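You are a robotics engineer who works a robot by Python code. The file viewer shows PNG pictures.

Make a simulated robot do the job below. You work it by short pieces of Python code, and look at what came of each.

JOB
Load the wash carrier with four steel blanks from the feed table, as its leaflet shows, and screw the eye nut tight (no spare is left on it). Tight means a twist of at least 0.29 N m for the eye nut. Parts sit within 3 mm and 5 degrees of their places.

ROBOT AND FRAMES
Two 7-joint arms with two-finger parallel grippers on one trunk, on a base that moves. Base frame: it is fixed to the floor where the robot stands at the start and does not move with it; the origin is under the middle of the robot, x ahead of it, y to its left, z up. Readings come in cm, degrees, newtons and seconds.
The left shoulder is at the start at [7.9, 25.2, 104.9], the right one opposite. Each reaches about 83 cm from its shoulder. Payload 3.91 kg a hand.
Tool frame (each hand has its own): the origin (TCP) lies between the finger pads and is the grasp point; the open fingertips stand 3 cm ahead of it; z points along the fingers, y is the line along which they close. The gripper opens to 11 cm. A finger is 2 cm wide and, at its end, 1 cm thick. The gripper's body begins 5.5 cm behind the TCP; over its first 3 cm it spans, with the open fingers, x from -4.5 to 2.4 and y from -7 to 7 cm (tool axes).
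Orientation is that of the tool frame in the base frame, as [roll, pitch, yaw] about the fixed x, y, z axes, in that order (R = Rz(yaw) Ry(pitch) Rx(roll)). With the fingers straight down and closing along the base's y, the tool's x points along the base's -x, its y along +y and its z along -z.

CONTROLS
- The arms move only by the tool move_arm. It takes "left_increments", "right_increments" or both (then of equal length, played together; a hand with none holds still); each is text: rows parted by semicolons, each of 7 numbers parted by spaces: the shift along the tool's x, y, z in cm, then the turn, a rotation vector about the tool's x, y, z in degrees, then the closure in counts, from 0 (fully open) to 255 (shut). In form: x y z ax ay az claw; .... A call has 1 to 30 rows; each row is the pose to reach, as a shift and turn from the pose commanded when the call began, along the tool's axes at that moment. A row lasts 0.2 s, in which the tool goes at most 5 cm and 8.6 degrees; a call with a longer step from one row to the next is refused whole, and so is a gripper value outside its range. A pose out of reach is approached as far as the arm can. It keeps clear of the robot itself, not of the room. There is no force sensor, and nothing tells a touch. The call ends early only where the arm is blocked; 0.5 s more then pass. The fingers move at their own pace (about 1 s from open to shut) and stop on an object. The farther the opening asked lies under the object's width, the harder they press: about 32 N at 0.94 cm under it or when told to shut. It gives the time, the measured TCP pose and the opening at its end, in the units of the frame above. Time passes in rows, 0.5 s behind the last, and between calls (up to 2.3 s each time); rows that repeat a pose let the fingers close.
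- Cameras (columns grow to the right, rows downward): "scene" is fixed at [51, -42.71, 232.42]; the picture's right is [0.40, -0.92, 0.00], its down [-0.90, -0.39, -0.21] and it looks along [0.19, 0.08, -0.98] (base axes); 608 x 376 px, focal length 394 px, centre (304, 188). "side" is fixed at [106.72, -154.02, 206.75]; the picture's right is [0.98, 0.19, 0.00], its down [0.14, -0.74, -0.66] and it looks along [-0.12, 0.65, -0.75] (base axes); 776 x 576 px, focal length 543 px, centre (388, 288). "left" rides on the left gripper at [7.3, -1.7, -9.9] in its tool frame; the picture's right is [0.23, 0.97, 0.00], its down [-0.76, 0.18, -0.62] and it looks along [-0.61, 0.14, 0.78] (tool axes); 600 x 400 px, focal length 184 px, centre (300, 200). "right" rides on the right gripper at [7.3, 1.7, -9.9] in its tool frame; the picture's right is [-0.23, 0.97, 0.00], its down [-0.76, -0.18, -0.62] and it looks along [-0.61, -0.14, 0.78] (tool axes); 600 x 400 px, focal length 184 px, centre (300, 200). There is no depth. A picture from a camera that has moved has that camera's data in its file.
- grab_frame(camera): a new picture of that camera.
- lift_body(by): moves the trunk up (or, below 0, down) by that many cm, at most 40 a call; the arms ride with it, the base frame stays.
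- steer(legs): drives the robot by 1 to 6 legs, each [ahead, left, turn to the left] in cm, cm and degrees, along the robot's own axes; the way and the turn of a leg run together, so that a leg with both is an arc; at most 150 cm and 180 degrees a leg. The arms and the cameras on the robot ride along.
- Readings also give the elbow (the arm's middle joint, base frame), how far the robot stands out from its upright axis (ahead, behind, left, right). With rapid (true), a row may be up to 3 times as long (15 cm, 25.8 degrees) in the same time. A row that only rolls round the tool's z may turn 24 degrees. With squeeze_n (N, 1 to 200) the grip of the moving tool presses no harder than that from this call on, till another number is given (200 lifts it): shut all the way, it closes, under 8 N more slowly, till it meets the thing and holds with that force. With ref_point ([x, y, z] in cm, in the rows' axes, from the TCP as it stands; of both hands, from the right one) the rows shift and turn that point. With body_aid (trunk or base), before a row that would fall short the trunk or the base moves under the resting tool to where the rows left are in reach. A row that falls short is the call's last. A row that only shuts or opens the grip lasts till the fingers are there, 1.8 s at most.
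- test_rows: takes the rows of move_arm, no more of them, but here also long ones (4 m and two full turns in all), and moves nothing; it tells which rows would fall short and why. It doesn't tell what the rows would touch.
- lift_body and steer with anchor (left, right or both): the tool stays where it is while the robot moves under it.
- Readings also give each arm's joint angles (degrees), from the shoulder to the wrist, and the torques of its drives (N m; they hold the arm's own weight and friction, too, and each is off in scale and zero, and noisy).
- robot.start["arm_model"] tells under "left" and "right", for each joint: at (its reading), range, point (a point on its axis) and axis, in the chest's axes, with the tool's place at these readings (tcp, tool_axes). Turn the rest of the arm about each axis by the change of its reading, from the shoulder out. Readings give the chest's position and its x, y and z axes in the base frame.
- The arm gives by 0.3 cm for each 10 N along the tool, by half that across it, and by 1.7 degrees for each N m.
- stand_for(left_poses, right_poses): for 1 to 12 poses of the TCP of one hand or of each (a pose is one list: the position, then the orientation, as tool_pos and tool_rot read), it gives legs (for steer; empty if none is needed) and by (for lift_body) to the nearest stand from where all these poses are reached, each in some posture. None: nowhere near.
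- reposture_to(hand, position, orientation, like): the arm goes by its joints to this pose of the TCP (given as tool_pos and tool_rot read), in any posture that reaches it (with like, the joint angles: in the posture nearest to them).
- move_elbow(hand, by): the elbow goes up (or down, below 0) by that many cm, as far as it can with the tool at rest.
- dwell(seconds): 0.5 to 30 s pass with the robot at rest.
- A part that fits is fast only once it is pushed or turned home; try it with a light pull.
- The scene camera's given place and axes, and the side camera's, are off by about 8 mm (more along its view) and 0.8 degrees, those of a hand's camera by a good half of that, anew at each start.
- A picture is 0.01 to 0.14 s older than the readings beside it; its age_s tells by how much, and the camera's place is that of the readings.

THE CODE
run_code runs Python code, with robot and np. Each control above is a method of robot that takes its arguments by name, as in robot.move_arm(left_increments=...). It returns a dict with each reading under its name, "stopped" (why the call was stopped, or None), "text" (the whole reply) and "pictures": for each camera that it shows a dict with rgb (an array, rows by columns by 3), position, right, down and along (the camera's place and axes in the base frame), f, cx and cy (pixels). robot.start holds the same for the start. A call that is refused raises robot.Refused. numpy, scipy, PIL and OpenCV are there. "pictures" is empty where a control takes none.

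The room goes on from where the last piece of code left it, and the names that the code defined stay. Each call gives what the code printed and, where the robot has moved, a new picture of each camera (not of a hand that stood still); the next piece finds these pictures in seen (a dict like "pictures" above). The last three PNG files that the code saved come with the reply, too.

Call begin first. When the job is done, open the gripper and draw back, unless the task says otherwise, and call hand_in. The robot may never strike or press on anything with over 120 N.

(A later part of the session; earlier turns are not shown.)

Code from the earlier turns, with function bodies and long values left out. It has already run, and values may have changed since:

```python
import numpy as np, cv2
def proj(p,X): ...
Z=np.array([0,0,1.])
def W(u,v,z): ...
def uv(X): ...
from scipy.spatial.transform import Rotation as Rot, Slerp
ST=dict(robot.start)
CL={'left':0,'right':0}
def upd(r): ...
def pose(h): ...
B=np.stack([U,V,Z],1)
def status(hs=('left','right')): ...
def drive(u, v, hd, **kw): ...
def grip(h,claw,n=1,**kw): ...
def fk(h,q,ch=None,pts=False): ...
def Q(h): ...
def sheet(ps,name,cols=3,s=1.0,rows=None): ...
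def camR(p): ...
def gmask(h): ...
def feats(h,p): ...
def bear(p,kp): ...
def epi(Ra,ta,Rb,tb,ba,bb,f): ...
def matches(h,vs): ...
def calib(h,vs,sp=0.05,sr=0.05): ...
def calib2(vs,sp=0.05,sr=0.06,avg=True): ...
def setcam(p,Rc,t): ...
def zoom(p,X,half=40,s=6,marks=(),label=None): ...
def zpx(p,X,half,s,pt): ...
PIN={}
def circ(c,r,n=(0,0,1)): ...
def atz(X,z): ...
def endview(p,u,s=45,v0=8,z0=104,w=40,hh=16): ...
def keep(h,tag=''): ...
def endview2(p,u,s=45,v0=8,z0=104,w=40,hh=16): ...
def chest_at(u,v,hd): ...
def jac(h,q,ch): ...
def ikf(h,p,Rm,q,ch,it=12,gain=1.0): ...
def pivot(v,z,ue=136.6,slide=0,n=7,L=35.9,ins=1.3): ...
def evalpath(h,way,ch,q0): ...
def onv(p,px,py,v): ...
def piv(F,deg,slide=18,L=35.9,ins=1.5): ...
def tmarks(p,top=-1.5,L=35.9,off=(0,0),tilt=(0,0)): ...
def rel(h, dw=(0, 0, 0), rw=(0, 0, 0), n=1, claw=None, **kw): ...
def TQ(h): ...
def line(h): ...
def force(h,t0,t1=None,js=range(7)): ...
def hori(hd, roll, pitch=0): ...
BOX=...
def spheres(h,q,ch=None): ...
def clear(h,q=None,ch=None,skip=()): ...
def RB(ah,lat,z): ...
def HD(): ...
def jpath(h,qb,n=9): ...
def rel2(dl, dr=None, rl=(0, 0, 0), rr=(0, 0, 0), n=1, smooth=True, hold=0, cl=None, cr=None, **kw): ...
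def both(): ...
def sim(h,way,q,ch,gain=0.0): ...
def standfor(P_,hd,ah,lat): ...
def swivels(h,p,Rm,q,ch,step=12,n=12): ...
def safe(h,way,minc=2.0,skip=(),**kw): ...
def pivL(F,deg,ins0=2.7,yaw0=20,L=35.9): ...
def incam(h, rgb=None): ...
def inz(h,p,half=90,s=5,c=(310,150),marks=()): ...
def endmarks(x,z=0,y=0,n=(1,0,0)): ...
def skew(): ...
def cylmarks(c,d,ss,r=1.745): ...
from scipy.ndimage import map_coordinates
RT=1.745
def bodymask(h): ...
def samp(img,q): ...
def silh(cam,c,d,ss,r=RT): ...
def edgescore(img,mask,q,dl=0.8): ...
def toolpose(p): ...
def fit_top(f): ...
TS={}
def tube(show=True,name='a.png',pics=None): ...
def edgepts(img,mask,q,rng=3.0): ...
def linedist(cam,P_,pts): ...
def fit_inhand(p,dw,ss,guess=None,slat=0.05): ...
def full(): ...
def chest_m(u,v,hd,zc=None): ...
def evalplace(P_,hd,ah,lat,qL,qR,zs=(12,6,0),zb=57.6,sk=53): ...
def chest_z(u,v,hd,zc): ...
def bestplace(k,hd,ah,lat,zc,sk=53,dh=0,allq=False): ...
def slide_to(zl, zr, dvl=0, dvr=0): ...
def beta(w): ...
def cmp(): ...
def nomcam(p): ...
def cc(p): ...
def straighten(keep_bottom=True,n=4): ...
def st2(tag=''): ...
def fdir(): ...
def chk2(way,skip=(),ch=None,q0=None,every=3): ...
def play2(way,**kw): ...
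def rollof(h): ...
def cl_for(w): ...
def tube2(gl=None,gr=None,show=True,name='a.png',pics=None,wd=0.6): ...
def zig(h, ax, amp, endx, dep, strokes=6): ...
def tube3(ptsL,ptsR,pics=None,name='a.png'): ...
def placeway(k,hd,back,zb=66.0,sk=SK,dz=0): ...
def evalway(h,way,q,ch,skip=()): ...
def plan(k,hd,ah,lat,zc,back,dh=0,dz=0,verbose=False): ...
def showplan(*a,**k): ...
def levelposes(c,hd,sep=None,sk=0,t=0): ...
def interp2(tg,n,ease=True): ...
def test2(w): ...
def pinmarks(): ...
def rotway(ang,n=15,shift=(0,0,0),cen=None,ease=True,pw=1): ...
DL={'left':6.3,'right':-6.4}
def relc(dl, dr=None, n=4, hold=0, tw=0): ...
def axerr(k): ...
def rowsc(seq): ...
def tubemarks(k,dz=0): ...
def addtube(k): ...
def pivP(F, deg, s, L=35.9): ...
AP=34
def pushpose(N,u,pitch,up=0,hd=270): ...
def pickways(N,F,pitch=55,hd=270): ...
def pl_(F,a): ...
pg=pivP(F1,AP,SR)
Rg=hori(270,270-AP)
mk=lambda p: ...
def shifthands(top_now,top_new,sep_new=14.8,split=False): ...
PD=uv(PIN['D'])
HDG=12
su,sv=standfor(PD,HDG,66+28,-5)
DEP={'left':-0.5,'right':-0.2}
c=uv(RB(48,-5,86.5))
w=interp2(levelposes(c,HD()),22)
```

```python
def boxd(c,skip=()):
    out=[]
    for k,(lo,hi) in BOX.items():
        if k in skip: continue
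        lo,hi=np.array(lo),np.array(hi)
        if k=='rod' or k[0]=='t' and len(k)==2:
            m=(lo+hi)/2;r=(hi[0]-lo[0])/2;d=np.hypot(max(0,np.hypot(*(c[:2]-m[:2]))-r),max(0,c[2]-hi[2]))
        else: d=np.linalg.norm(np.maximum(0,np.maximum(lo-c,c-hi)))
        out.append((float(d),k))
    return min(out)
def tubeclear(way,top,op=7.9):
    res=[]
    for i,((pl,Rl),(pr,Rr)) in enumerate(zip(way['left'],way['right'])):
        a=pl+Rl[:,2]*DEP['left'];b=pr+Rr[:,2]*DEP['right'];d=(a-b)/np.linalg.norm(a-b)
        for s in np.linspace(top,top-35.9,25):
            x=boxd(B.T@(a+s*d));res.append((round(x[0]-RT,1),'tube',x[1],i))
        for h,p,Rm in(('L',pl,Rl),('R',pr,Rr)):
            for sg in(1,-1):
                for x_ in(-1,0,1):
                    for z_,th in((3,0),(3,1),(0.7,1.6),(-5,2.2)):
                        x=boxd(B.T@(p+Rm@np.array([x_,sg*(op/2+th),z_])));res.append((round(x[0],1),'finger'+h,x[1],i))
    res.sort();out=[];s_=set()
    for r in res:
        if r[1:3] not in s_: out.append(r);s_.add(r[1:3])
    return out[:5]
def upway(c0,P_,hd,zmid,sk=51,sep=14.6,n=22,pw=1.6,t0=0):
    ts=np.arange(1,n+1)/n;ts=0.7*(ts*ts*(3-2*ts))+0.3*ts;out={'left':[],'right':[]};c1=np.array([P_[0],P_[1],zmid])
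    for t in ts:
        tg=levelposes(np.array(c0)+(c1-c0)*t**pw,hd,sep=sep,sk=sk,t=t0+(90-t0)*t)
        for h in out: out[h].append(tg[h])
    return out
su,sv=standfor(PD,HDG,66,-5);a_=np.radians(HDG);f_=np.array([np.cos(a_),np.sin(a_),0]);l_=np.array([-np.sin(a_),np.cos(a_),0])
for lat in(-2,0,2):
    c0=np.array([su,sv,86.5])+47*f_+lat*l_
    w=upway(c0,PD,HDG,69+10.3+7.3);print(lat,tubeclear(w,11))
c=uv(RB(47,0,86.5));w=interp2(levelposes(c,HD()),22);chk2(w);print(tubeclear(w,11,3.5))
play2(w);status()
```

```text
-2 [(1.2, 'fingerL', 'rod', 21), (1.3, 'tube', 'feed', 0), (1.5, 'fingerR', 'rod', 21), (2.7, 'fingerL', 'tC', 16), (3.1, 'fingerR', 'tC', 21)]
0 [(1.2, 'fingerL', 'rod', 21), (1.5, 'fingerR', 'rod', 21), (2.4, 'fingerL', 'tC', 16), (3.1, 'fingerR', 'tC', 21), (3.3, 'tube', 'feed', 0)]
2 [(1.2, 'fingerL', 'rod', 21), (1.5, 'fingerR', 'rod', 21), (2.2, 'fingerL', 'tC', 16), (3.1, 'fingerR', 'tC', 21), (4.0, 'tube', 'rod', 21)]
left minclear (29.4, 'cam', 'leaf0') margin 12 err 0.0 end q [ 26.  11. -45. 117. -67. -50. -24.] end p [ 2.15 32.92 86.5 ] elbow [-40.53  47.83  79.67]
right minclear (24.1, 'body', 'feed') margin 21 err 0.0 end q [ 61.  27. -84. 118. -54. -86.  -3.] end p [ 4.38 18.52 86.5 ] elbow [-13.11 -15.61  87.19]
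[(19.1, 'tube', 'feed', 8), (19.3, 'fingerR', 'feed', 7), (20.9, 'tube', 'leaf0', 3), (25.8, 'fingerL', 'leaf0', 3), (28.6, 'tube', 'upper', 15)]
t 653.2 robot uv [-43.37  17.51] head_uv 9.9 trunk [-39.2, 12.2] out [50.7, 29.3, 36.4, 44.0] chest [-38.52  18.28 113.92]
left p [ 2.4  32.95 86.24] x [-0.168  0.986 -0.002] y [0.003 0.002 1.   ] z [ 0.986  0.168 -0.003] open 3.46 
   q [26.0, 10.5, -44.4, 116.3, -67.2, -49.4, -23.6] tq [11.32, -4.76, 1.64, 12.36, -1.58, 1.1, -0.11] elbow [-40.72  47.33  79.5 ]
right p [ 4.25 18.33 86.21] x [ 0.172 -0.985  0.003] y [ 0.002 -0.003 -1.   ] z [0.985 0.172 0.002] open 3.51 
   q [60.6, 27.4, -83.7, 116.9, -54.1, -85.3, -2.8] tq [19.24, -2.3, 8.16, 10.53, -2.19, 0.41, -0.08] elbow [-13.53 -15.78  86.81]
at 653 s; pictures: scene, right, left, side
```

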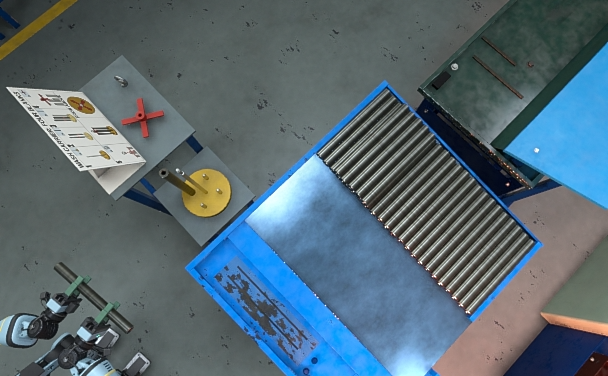

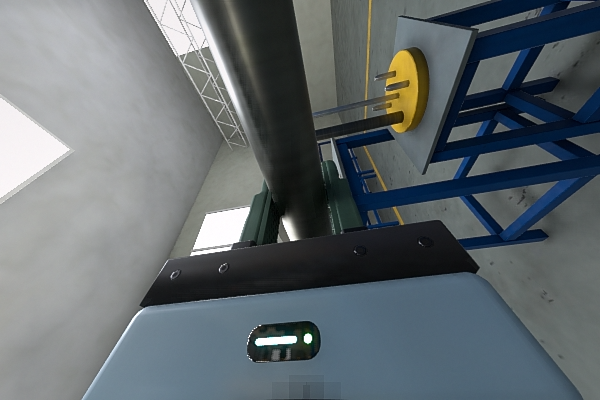

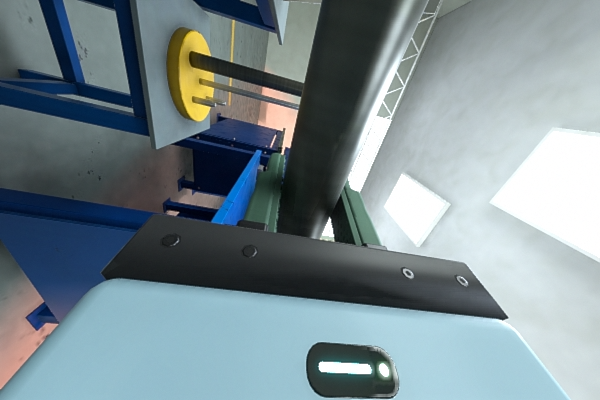

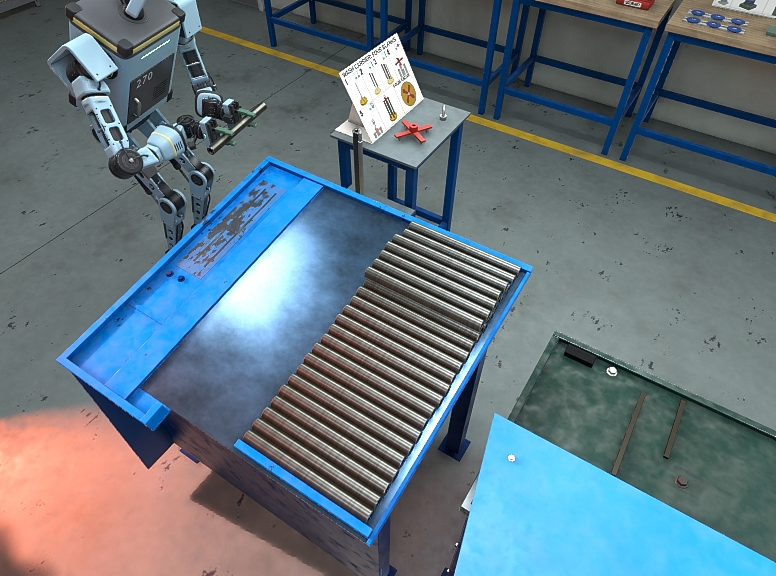

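```python
def fullway(k,hd,su,sv,ah0=47,lat0=0,z0=86.5,zmid=86.6,sep=14.6,dh=0):
    P_=uv(PIN[k]);a_=np.radians(hd+dh);f_=np.array([np.cos(a_),np.sin(a_),0]);l_=np.array([-np.sin(a_),np.cos(a_),0])
    c0=np.array([su,sv,z0])+ah0*f_+lat0*l_;w=upway(c0,P_,hd,zmid,sep=sep,n=10);out={}
    for h in w:
        out[h]=[levelposes(c0,hd,sep,sk)[h] for sk in(0,25,51)]+w[h]+[(w[h][-1][0]-Z*dz,w[h][-1][1]) for dz in(5,10.5)]
    return out
def pickelbows(way,ch,q0=None,verbose=True):
    res={}
    for h in way:
        p,Rm=way[h][0];q=sim(h,[(p,Rm)],Q(h) if q0 is None else q0[h],ch)[0][0];best=None
        for qq in swivels(h,p,Rm,q,ch,step=14,n=7):
            c,i,mg,e,qs=evalway(h,way[h],qq,ch);el=float(fk(h,qq,ch,True)[2][3][2])
            if verbose and mg>5: print(h,'elbow z %.1f'%el,c,i,'mg %.0f e %.1f'%(mg,e),qq.round())
            s=min(c[0],6)+min(mg,20)/5-100*(e>0.3)-100*(mg<6)
            if best is None or s>best[0]: best=(round(s,1),c,i,round(mg),round(el,1),qq)
        res[h]=best
    return res
su,sv=standfor(PD,HDG,66,-5)
r=pickelbows(fullway('D',HDG,su,sv),chest_at(su,sv,HDG));print(r)
```

```text
left elbow z 92.5 (5.1, 'body', 'tC') 13 mg 10 e 0.0 [  77.   27. -101.  117.  -45.  -97.    7.]
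left elbow z 90.0 (5.1, 'body', 'tC') 13 mg 15 e 0.0 [ 70.  28. -93. 117. -49. -91.   2.]
left elbow z 87.7 (5.1, 'body', 'tC') 13 mg 19 e 0.0 [ 62.  28. -85. 117. -53. -86.  -2.]
left elbow z 85.5 (5.1, 'body', 'tC') 13 mg 20 e 0.0 [ 54.  26. -76. 117. -56. -80.  -7.]
left elbow z 83.6 (5.1, 'body', 'tC') 13 mg 20 e 0.0 [ 47.  24. -68. 117. -60. -73. -11.]
left elbow z 82.0 (5.1, 'body', 'tC') 13 mg 20 e 0.0 [ 40.  21. -60. 117. -62. -66. -15.]
left elbow z 80.8 (5.1, 'body', 'tC') 13 mg 19 e 0.0 [ 33.  17. -53. 117. -65. -59. -19.]
left elbow z 79.9 (5.1, 'body', 'tC') 13 mg 18 e 0.0 [ 27.  12. -46. 117. -67. -51. -23.]
left elbow z 79.6 (5.1, 'body', 'tC') 13 mg 17 e 0.0 [ 21.   6. -39. 117. -69. -43. -27.]
left elbow z 79.9 (5.1, 'body', 'tC') 13 mg 15 e 0.0 [ 16.  -1. -33. 117. -70. -35. -32.]
left elbow z 80.7 (5.1, 'body', 'tC') 13 mg 12 e 0.0 [ 12.  -8. -28. 117. -69. -27. -38.]
left elbow z 81.8 (5.1, 'body', 'tC') 13 mg 9 e 0.0 [  9. -14. -24. 117. -67. -20. -46.]
right elbow z 93.8 (2.7, 'fore', 'feed') 12 mg 8 e 0.0 [  81.   26. -105.  117.  -43. -100.   10.]
right elbow z 91.2 (3.2, 'fore', 'feed') 12 mg 13 e 0.0 [ 74.  27. -97. 117. -47. -95.   5.]
right elbow z 88.8 (3.8, 'fore', 'feed') 12 mg 19 e 0.0 [ 66.  28. -89. 117. -51. -89.  -0.]
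right elbow z 86.6 (4.5, 'fore', 'feed') 12 mg 19 e 0.0 [ 58.  27. -81. 117. -55. -83.  -4.]
right elbow z 84.6 (4.7, 'cam', 'low') 14 mg 18 e 0.0 [ 51.  25. -73. 117. -58. -77.  -9.]
right elbow z 82.8 (4.7, 'cam', 'low') 14 mg 18 e 0.0 [ 43.  23. -65. 117. -61. -70. -13.]
right elbow z 81.4 (4.7, 'cam', 'low') 14 mg 17 e 0.0 [ 36.  19. -57. 117. -64. -63. -17.]
right elbow z 80.3 (4.7, 'cam', 'low') 14 mg 16 e 0.0 [ 30.  15. -50. 117. -66. -56. -21.]
right elbow z 79.7 (4.7, 'cam', 'low') 14 mg 15 e 0.0 [ 24.   9. -43. 117. -68. -48. -25.]
right elbow z 79.7 (4.7, 'cam', 'low') 14 mg 14 e 0.0 [ 19.   3. -37. 117. -70. -40. -29.]
right elbow z 80.2 (4.7, 'cam', 'low') 14 mg 14 e 0.0 [ 14.  -4. -31. 117. -70. -31. -35.]
{'left': (np.float64(9.1), (5.1, 'body', 'tC'), 13, 20, 83.6, array([ 46.82640118,  24.19757918, -68.10980454, 116.83537155, -59.56316007, -73.10715075, -10.74302195])), 'right': (np.float64(8.4), (4.7, 'cam', 'low'), 14, 18, 84.6, array([ 50.63462287,  25.38451197, -72.7939633 , 117.1253502 , -58.26186522, -77.12068301,  -8.66526931]))}
at 653 s; pictures: none, as the robot has not moved
```

```python
upd(robot.move_elbow(hand='left',by=3));upd(robot.move_elbow(hand='right',by=-1.5));print(Q('left'),Q('right'))
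drive(su,sv,HDG);st2('stand');print(ST['robot x, y, heading'],HD())
a_=np.radians(HDG);f_=np.array([np.cos(a_),np.sin(a_),0]);l_=np.array([-np.sin(a_),np.cos(a_),0])
c0=np.array([su,sv,86.5])+47*f_
w=interp2(levelposes(c0,HDG),5);print(tubeclear(w,11,3.5));play2(w);st2('square');print(rollof('left'),rollof('right'))
RC={'left':rollof('left')-58,'right':rollof('right')+58}
rel2((0,0,0),rl=f_*58,rr=-f_*58,n=14,hold=2);st2('twist');print(rollof('left'),rollof('right'),RC)
tube2(-0.5,-0.3,wd=0.7)
a,b=TS['a'],TS['b'];status()
```

```text
[ 43.   22.5 -63.5 116.5 -60.8 -68.9 -12.9] [ 55.3  26.6 -77.9 117.  -56.4 -81.1  -6. ]
stand 657.5 L [29.97 39.85 86.25] R [32.49 25.51 86.31] d [-2.52 14.34 -0.06] skew [89.9, 89.9] open 3.46 3.51 tq7 -0.08 -0.07
[-5.6, 26.46, -9.7] 12.3
[(3.3, 'tube', 'feed', 3), (6.8, 'tube', 'upper', 0), (11.6, 'fingerL', 'upper', 0), (14.4, 'fingerR', 'feed', 4), (14.5, 'fingerL', 'leaf2', 0)]
square 659.0 L [30.2  39.59 86.31] R [32.99 25.08 86.28] d [-2.79 14.51  0.03] skew [89.9, 89.9] open 3.46 3.51 tq7 0.03 -0.1
89.8999998476914 -90.1000001523086
twist 662.3 L [30.1  39.3  86.42] R [33.01 25.19 86.36] d [-2.91 14.11  0.06] skew [39.4, 39.7] open 7.85 7.88 tq7 -4.38 -3.83
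39.39995719774141 -39.6989277740101 {'left': 31.899999847691404, 'right': -32.100000152308596}
t 662.3 depth L -0.4 R -0.5 top above L 11.91 dir [-0.188  0.982  0.004] bottom [34.21 15.74 86.31] open 7.85 7.88
t 662.3 robot uv [-15.09  22.44] head_uv 12.3 trunk [-39.2, 12.2] out [50.7, 29.3, 43.1, 44.5] chest [-10.26  23.61 113.82]
left p [30.1  39.3  86.42] x [-0.131  0.621  0.773] y [ 0.161 -0.756  0.635] z [ 0.978  0.208 -0.001] open 7.85 
   q [50.5, 24.5, -71.6, 116.3, -57.9, -75.7, -60.0] tq [16.0, 1.73, 6.0, 7.22, -3.73, 0.33, -4.38] elbow [-3.29 62.34 84.17]
right p [33.01 25.19 86.36] x [ 0.134 -0.625  0.769] y [ 0.17  -0.75  -0.639] z [0.976 0.216 0.006] open 7.88 
   q [63.8, 28.5, -86.6, 117.3, -52.5, -86.9, -51.2] tq [19.45, 1.82, 6.03, 4.43, -2.14, -0.26, -3.83] elbow [17.33 -9.77 88.37]
at 662 s; pictures: scene, right, left, side, a.png
```

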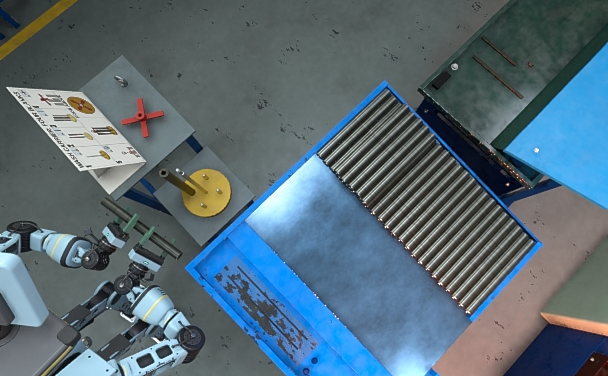

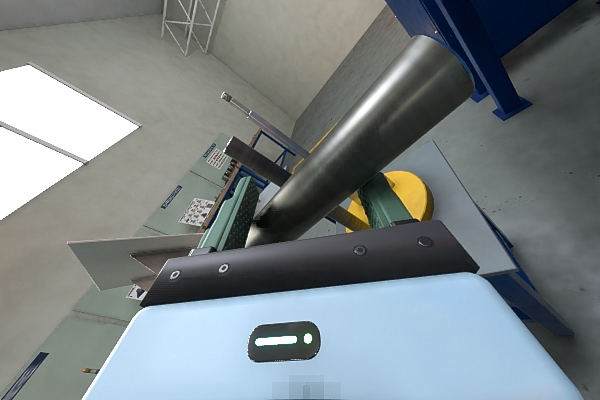

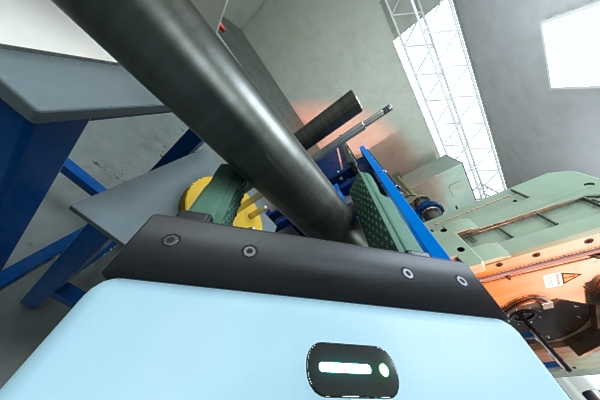

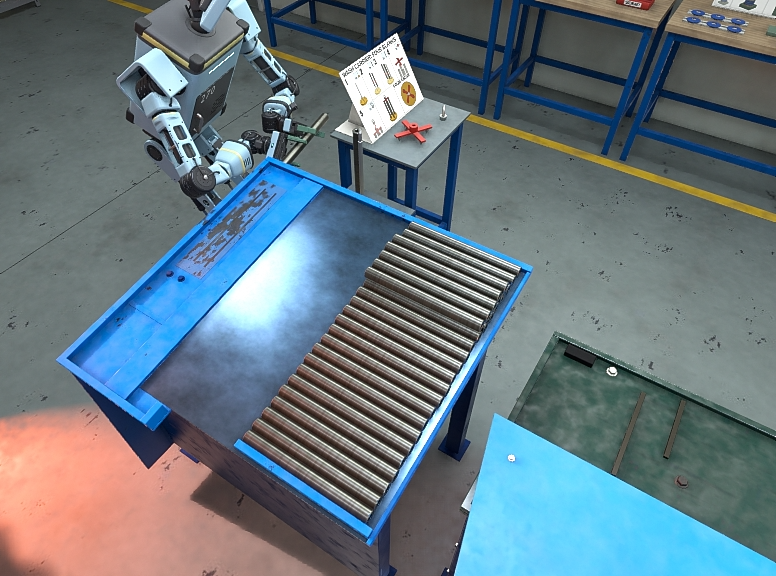

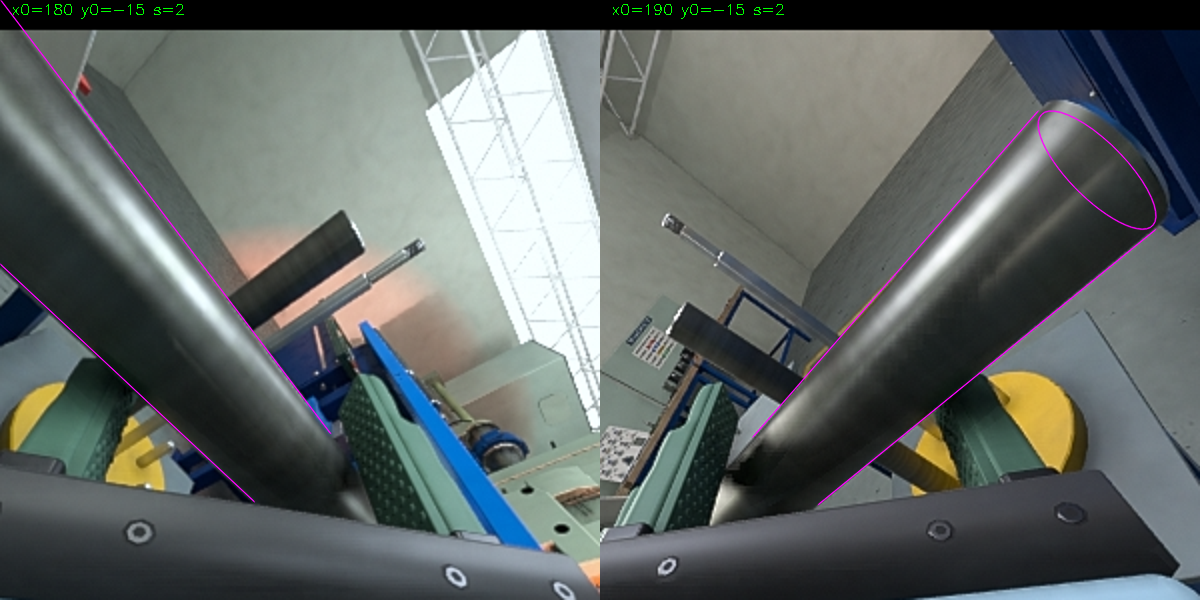

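```python
def playc(way):
    txt={}
    for h in way:
        p0,R0=pose(h);Rc=R0@Rot.from_euler('z',DL[h],degrees=True).as_matrix();rows=[]
        for p,Rm in way[h]:
            d=Rc.T@(p-p0);rv=Rc.T@Rot.from_matrix(Rm@R0.T).as_rotvec(degrees=True)
            rows.append(' '.join('%.3f'%x for x in[*d,*rv])+' %d'%CL[h])
        txt[h+'_increments']='; '.join(rows)
    return upd(robot.move_arm(**txt))
def standup(k,zmid,n=22,pw=1.6):
    P={h:pose(h) for h in('left','right')};A={h:P[h][0]+P[h][1][:,2]*DEP[h] for h in P}
    c=(A['left']+A['right'])/2;d=A['left']-A['right'];d/=np.linalg.norm(d)
    ax=np.cross(d,Z);ang=np.arctan2(np.linalg.norm(ax),d@Z);ax/=np.linalg.norm(ax)
    c1=PIN[k].copy();c1[2]=zmid
    ts=np.arange(1,n+1)/n;ts=0.7*(ts*ts*(3-2*ts))+0.3*ts;out={h:[] for h in P}
    for t in ts:
        Rr=Rot.from_rotvec(ax*ang*t).as_matrix()
        for h in P: out[h].append((c+(c1-c)*t**pw+Rr@(P[h][0]-c),Rr@P[h][1]))
    return out
DEP={'left':-0.45,'right':-0.45};DL={'left':7.5,'right':-7.6}
w=standup('D',85.6);chk2(w);tc=tubeclear(w,11.5);print(tc)
if tc[0][0]>0.9:
    playc(w);st2('up')
    for h in w: print(h,'err',(uv(pose(h)[0])-uv(w[h][-1][0])).round(2),(B.T@Rot.from_matrix(pose(h)[1]@w[h][-1][1].T).as_rotvec(degrees=True)).round(1))
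    TS['d']=Z.copy();tube();el,er=axerr('D');print('err L',el.round(2),'R',er.round(2),PD)
```

```text
left minclear (5.3, 'body', 'tC') margin 24 err 0.0 end q [  86.    1.  -83.   73.  -33.  -71. -137.] end p [51.21 31.35 92.81] elbow [14.58 52.35 95.89]
right minclear (5.0, 'fore', 'feed') margin 27 err 0.0 end q [ 65.   8. -68.  65. -62. -54.  56.] end p [51.21 31.35 78.4 ] elbow [18.09  1.92 87.22]
[(1.2, 'fingerL', 'rod', 21), (1.2, 'fingerR', 'rod', 21), (1.9, 'fingerL', 'tC', 17), (3.0, 'fingerR', 'tC', 21), (3.6, 'tube', 'feed', 0)]
up 667.2 L [51.19 31.54 92.62] R [51.12 31.06 78.21] d [ 0.07  0.48 14.41] skew [50.6, 51.7] open 8.2 7.86 tq7 -4.17 -3.38
left err [-0.02  0.19 -0.19] [0.2 0.3 0.2]
right err [-0.09 -0.29 -0.19] [-1.2 -0.  -0.4]
t 667.2 inhand L [ 0.02 -0.38  0.   -0.01 -0.01] R [ 0.03 -0.54  0.   -0.01 -0.03] top above L 11.53 tilt deg (u,v) [1.23 1.59] bottom [50.36 30.76 68.31] open 8.2 7.86
err L [-0.05 -0.22  0.  ] R [0.18 0.28 0.  ] [50.77 31.26 63.66]
at 667 s; pictures: scene, right, left, side, a.png
```

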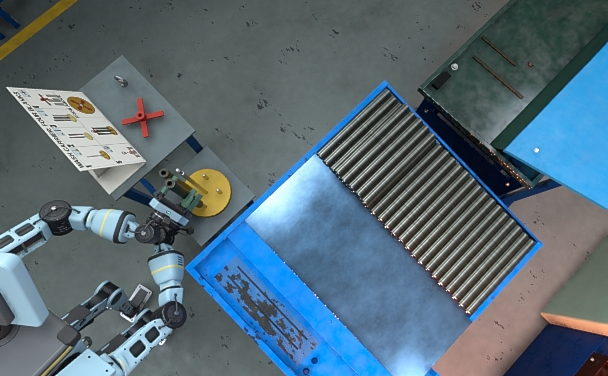

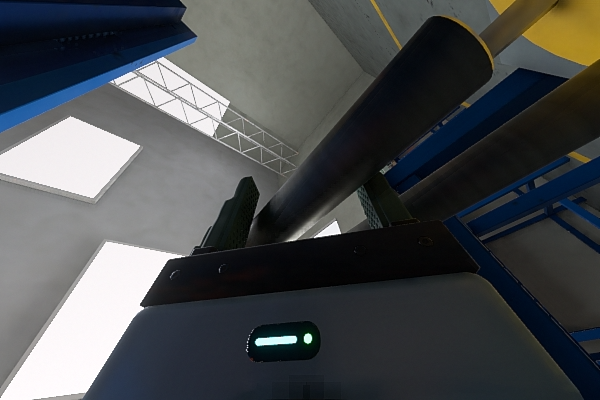

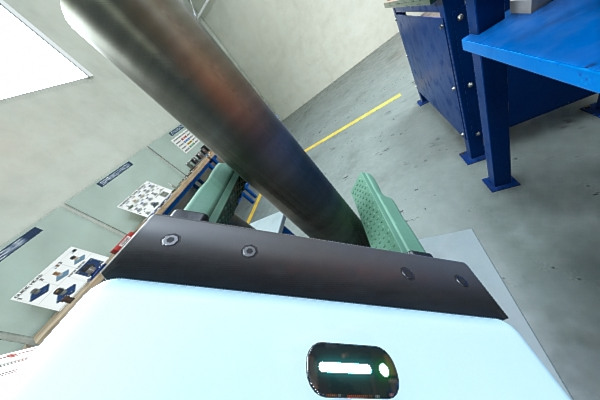

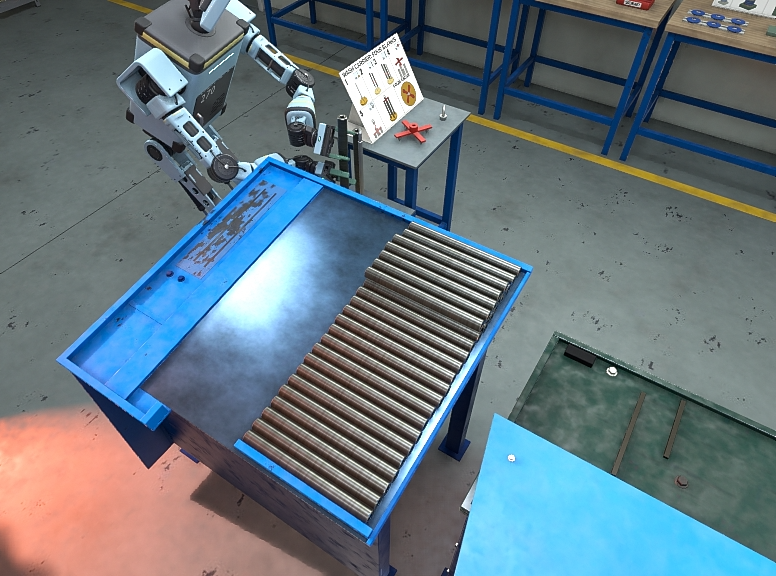

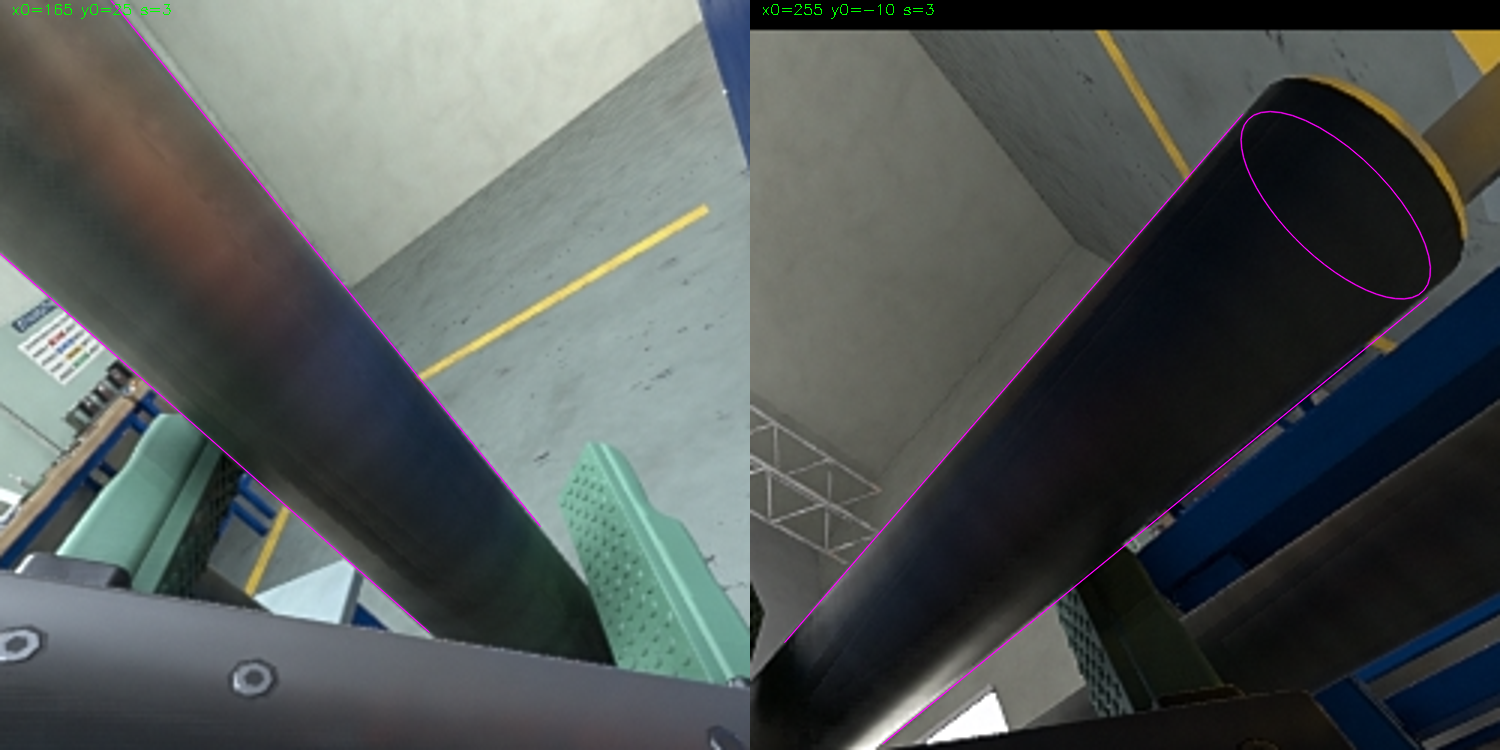

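```python
def fit_bot(f):
    cam,c,d=f['cam'],f['c'],f['d'];w=c-cam['position'];w-=d*(w@d);w/=np.linalg.norm(w);n=np.cross(d,w);t=np.radians(np.linspace(-60,60,40))[:,None]
    arc=RT*(-np.cos(t)*w+np.sin(t)*n);ss=np.arange(8,12.2,.02);g=f['img']
    val=np.array([np.stack([map_coordinates(g[...,j],(proj(cam,c+arc-s*d)-.5)[:,::-1].T,order=1,mode='nearest') for j in range(3)],-1) for s in ss])
    dv=np.median(np.linalg.norm(val[4:]-val[:-4],axis=-1),axis=1);k=int(np.argmax(dv>0.6*dv.max()));k+=int(np.argmax(dv[k:k+6]));return ss[k+2]+0.12,dv.max()
print(fit_bot(TS['fr']))
relc(el+[0,0,-2.6],er+[0,0,-2.6],n=8);st2('low')
tube();el,er=axerr('D');print('err L',el.round(2),'R',er.round(2),fit_bot(TS['fr']))
```

```text
(np.float64(10.319999999999952), np.float32(132.25928))
low 669.2 L [51.25 31.37 90.24] R [51.22 31.36 75.69] d [ 0.03  0.01 14.55] skew [51.0, 51.1] open 7.88 8.07 tq7 -3.95 -3.58
t 669.2 inhand L [ 0.01 -0.39  0.   -0.02 -0.01] R [ 0.03 -0.49  0.02  0.03 -0.03] top above L 11.41 tilt deg (u,v) [ 0.76 -0.22] bottom [50.55 31.37 65.68] open 7.88 8.07
err L [-0.1  -0.04  0.  ] R [ 0.03 -0.03  0.  ] (np.float64(10.45999999999995), np.float32(105.196106))
at 669 s; pictures: scene, right, left, side, a.png
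```

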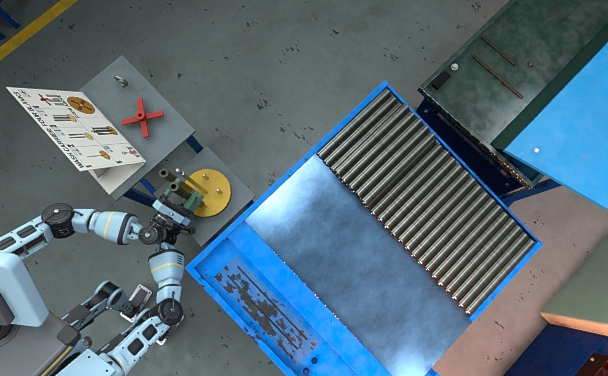

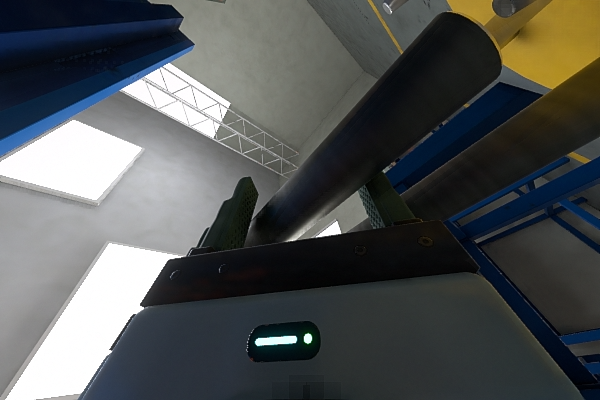

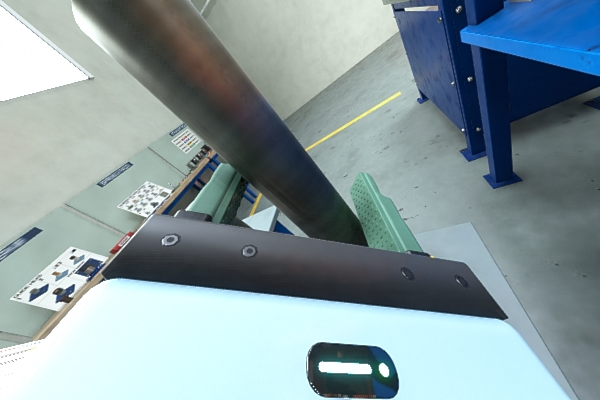

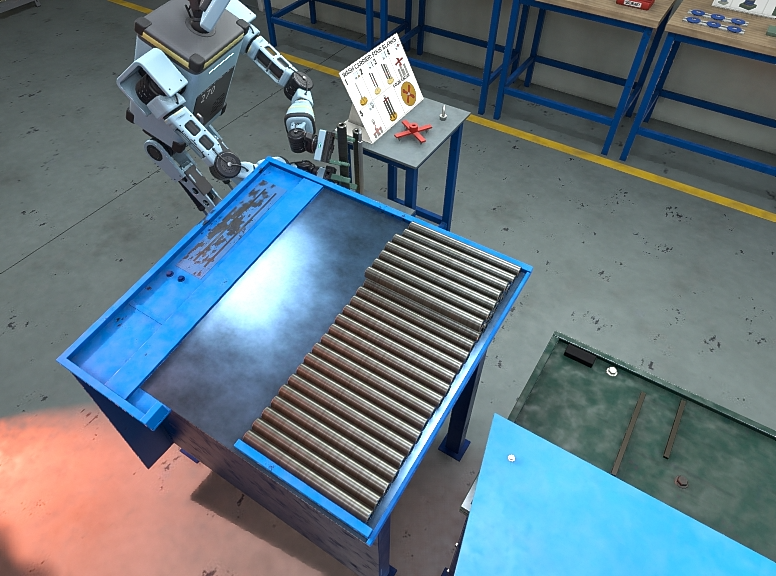

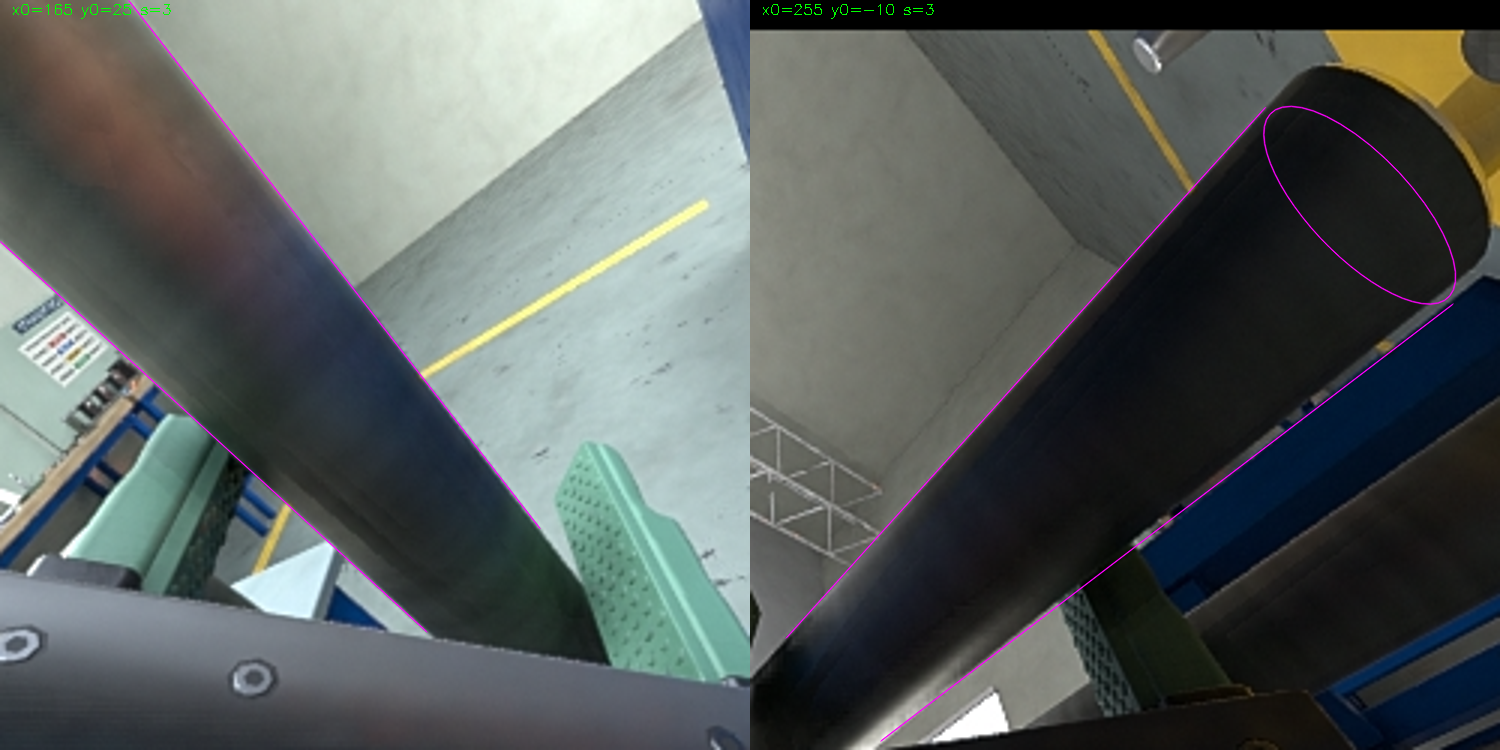

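```python
relc(el+[0,0,-4.0],er+[0,0,-4.0],n=10);st2('in')
tube(show=False);el,er=axerr('D');sb=fit_bot(TS['fr'])[0];zb=pose('right')[0][2]-sb;print('err L',el.round(2),'R',er.round(2),'foot below R',sb,'z',zb)
if zb<62:
    dz=-(zb-57.7)-0.7
    relc(el*0.7+[0,0,dz],er*0.7+[0,0,dz],n=10);st2('seat')
tube();el,er=axerr('D');sb=fit_bot(TS['fr'])[0];zb=pose('right')[0][2]-sb;print('err L',el.round(2),'R',er.round(2),'foot below R',sb,'z',zb);print(clear('left'),clear('right'))
```

```text
in 671.6 L [51.2  31.16 86.26] R [51.36 31.3  71.77] d [-0.16 -0.14 14.49] skew [51.0, 51.1] open 7.87 8.07 tq7 -3.83 -3.6
t 671.6 inhand L [ 0.01 -0.36  0.01 -0.01 -0.01] R [ 0.02 -0.61  0.01 -0.01 -0.02] top above L 10.93 tilt deg (u,v) [ 0.28 -0.78] bottom [50.62 31.42 61.31] open 7.87 8.07
err L [-0.07  0.17  0.  ] R [0.01 0.06 0.  ] foot below R 10.839999999999941 z 60.93000000000006
seat 673.8 L [51.12 31.24 83.19] R [51.38 31.31 68.72] d [-0.26 -0.07 14.47] skew [50.7, 51.4] open 7.89 8.07 tq7 -3.95 -3.57
t 673.8 inhand L [ 0.01 -0.34  0.   -0.01 -0.01] R [ 0.02 -0.74  0.   -0.02 -0.02] top above L 11.13 tilt deg (u,v) [ 0.63 -0.23] bottom [50.52 31.28 58.41] open 7.89 8.07
err L [-0.02  0.08  0.  ] R [0.11 0.07 0.  ] foot below R 10.91999999999994 z 57.80000000000006
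[(5.2, 'body', 'tC'), (9.5, 'body', 'rod')] [(4.4, 'cam', 'low'), (4.7, 'body', 'tC')]
at 674 s; pictures: scene, right, left, side, a.png
```

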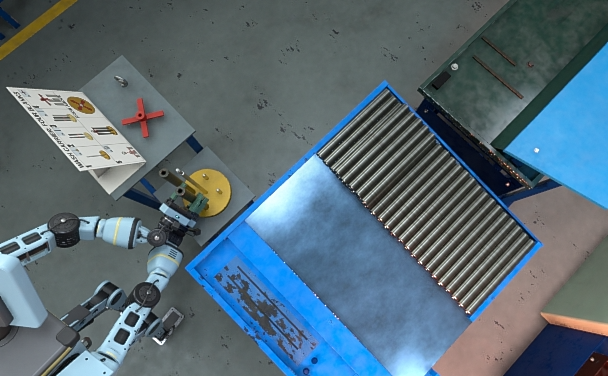

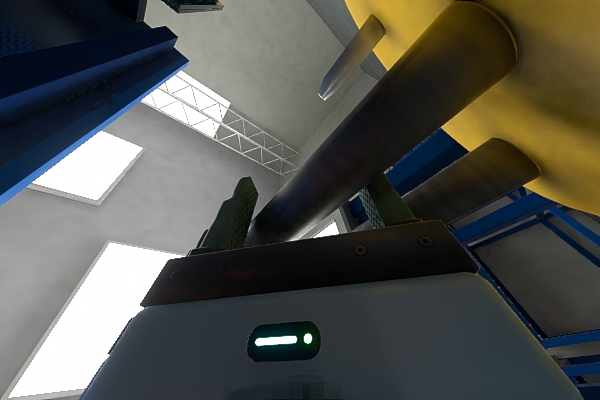

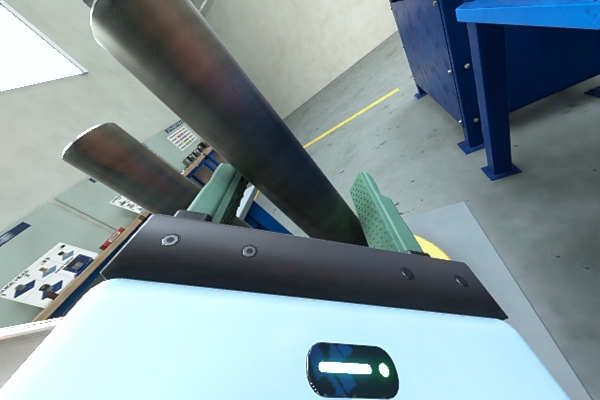

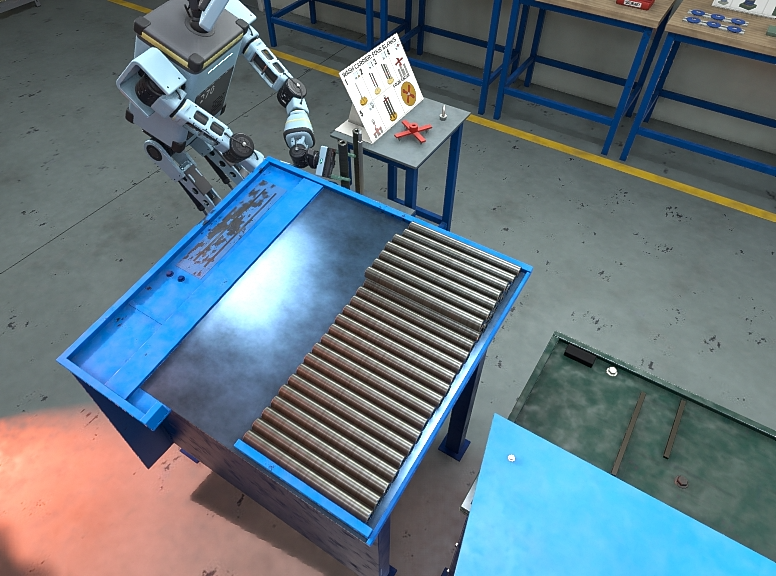

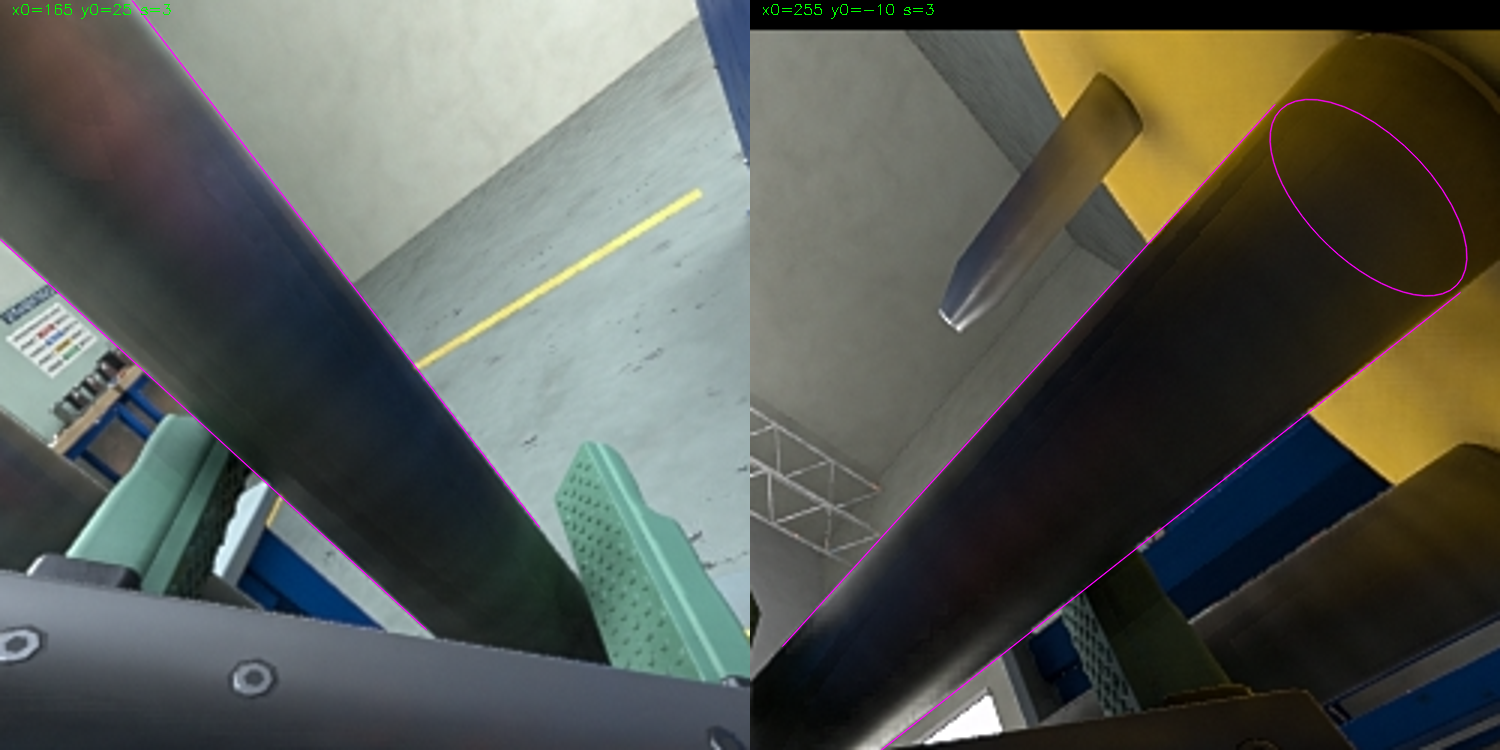

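```python
def release(back=13):
    f_=B.T@fdir()
    rel2((0,0,0.5),rl=-f_*20,rr=f_*20,n=6,cl=cl_for(7.0),cr=cl_for(7.0));st2('free')
    rel2((0,0,2.5),rl=-f_*10,rr=f_*10,n=4)
    rel2(-f_*back,n=8);st2('back')
release();addtube('D')
a,b=keep('left'),keep('right')
sheet([zoom(a,PIN['D']+Z*26,90,4,marks=tubemarks('C')+tubemarks('D')),zoom(b,PIN['D']+Z*1,90,4,marks=tubemarks('C')+tubemarks('D'))],'a.png',cols=2)
```

```text
free 676.6 L [51.   31.25 83.01] R [51.37 31.35 68.2 ] d [-0.37 -0.1  14.81] skew [37.8, 38.4] open 7.0 6.99 tq7 0.06 -0.05
back 679.9 L [38.24 28.8  85.4 ] R [38.73 29.05 70.83] d [-0.49 -0.25 14.57] skew [28.0, 28.3] open 7.0 6.99 tq7 0.07 -0.12
at 680 s; pictures: scene, right, left, side, a.png
```

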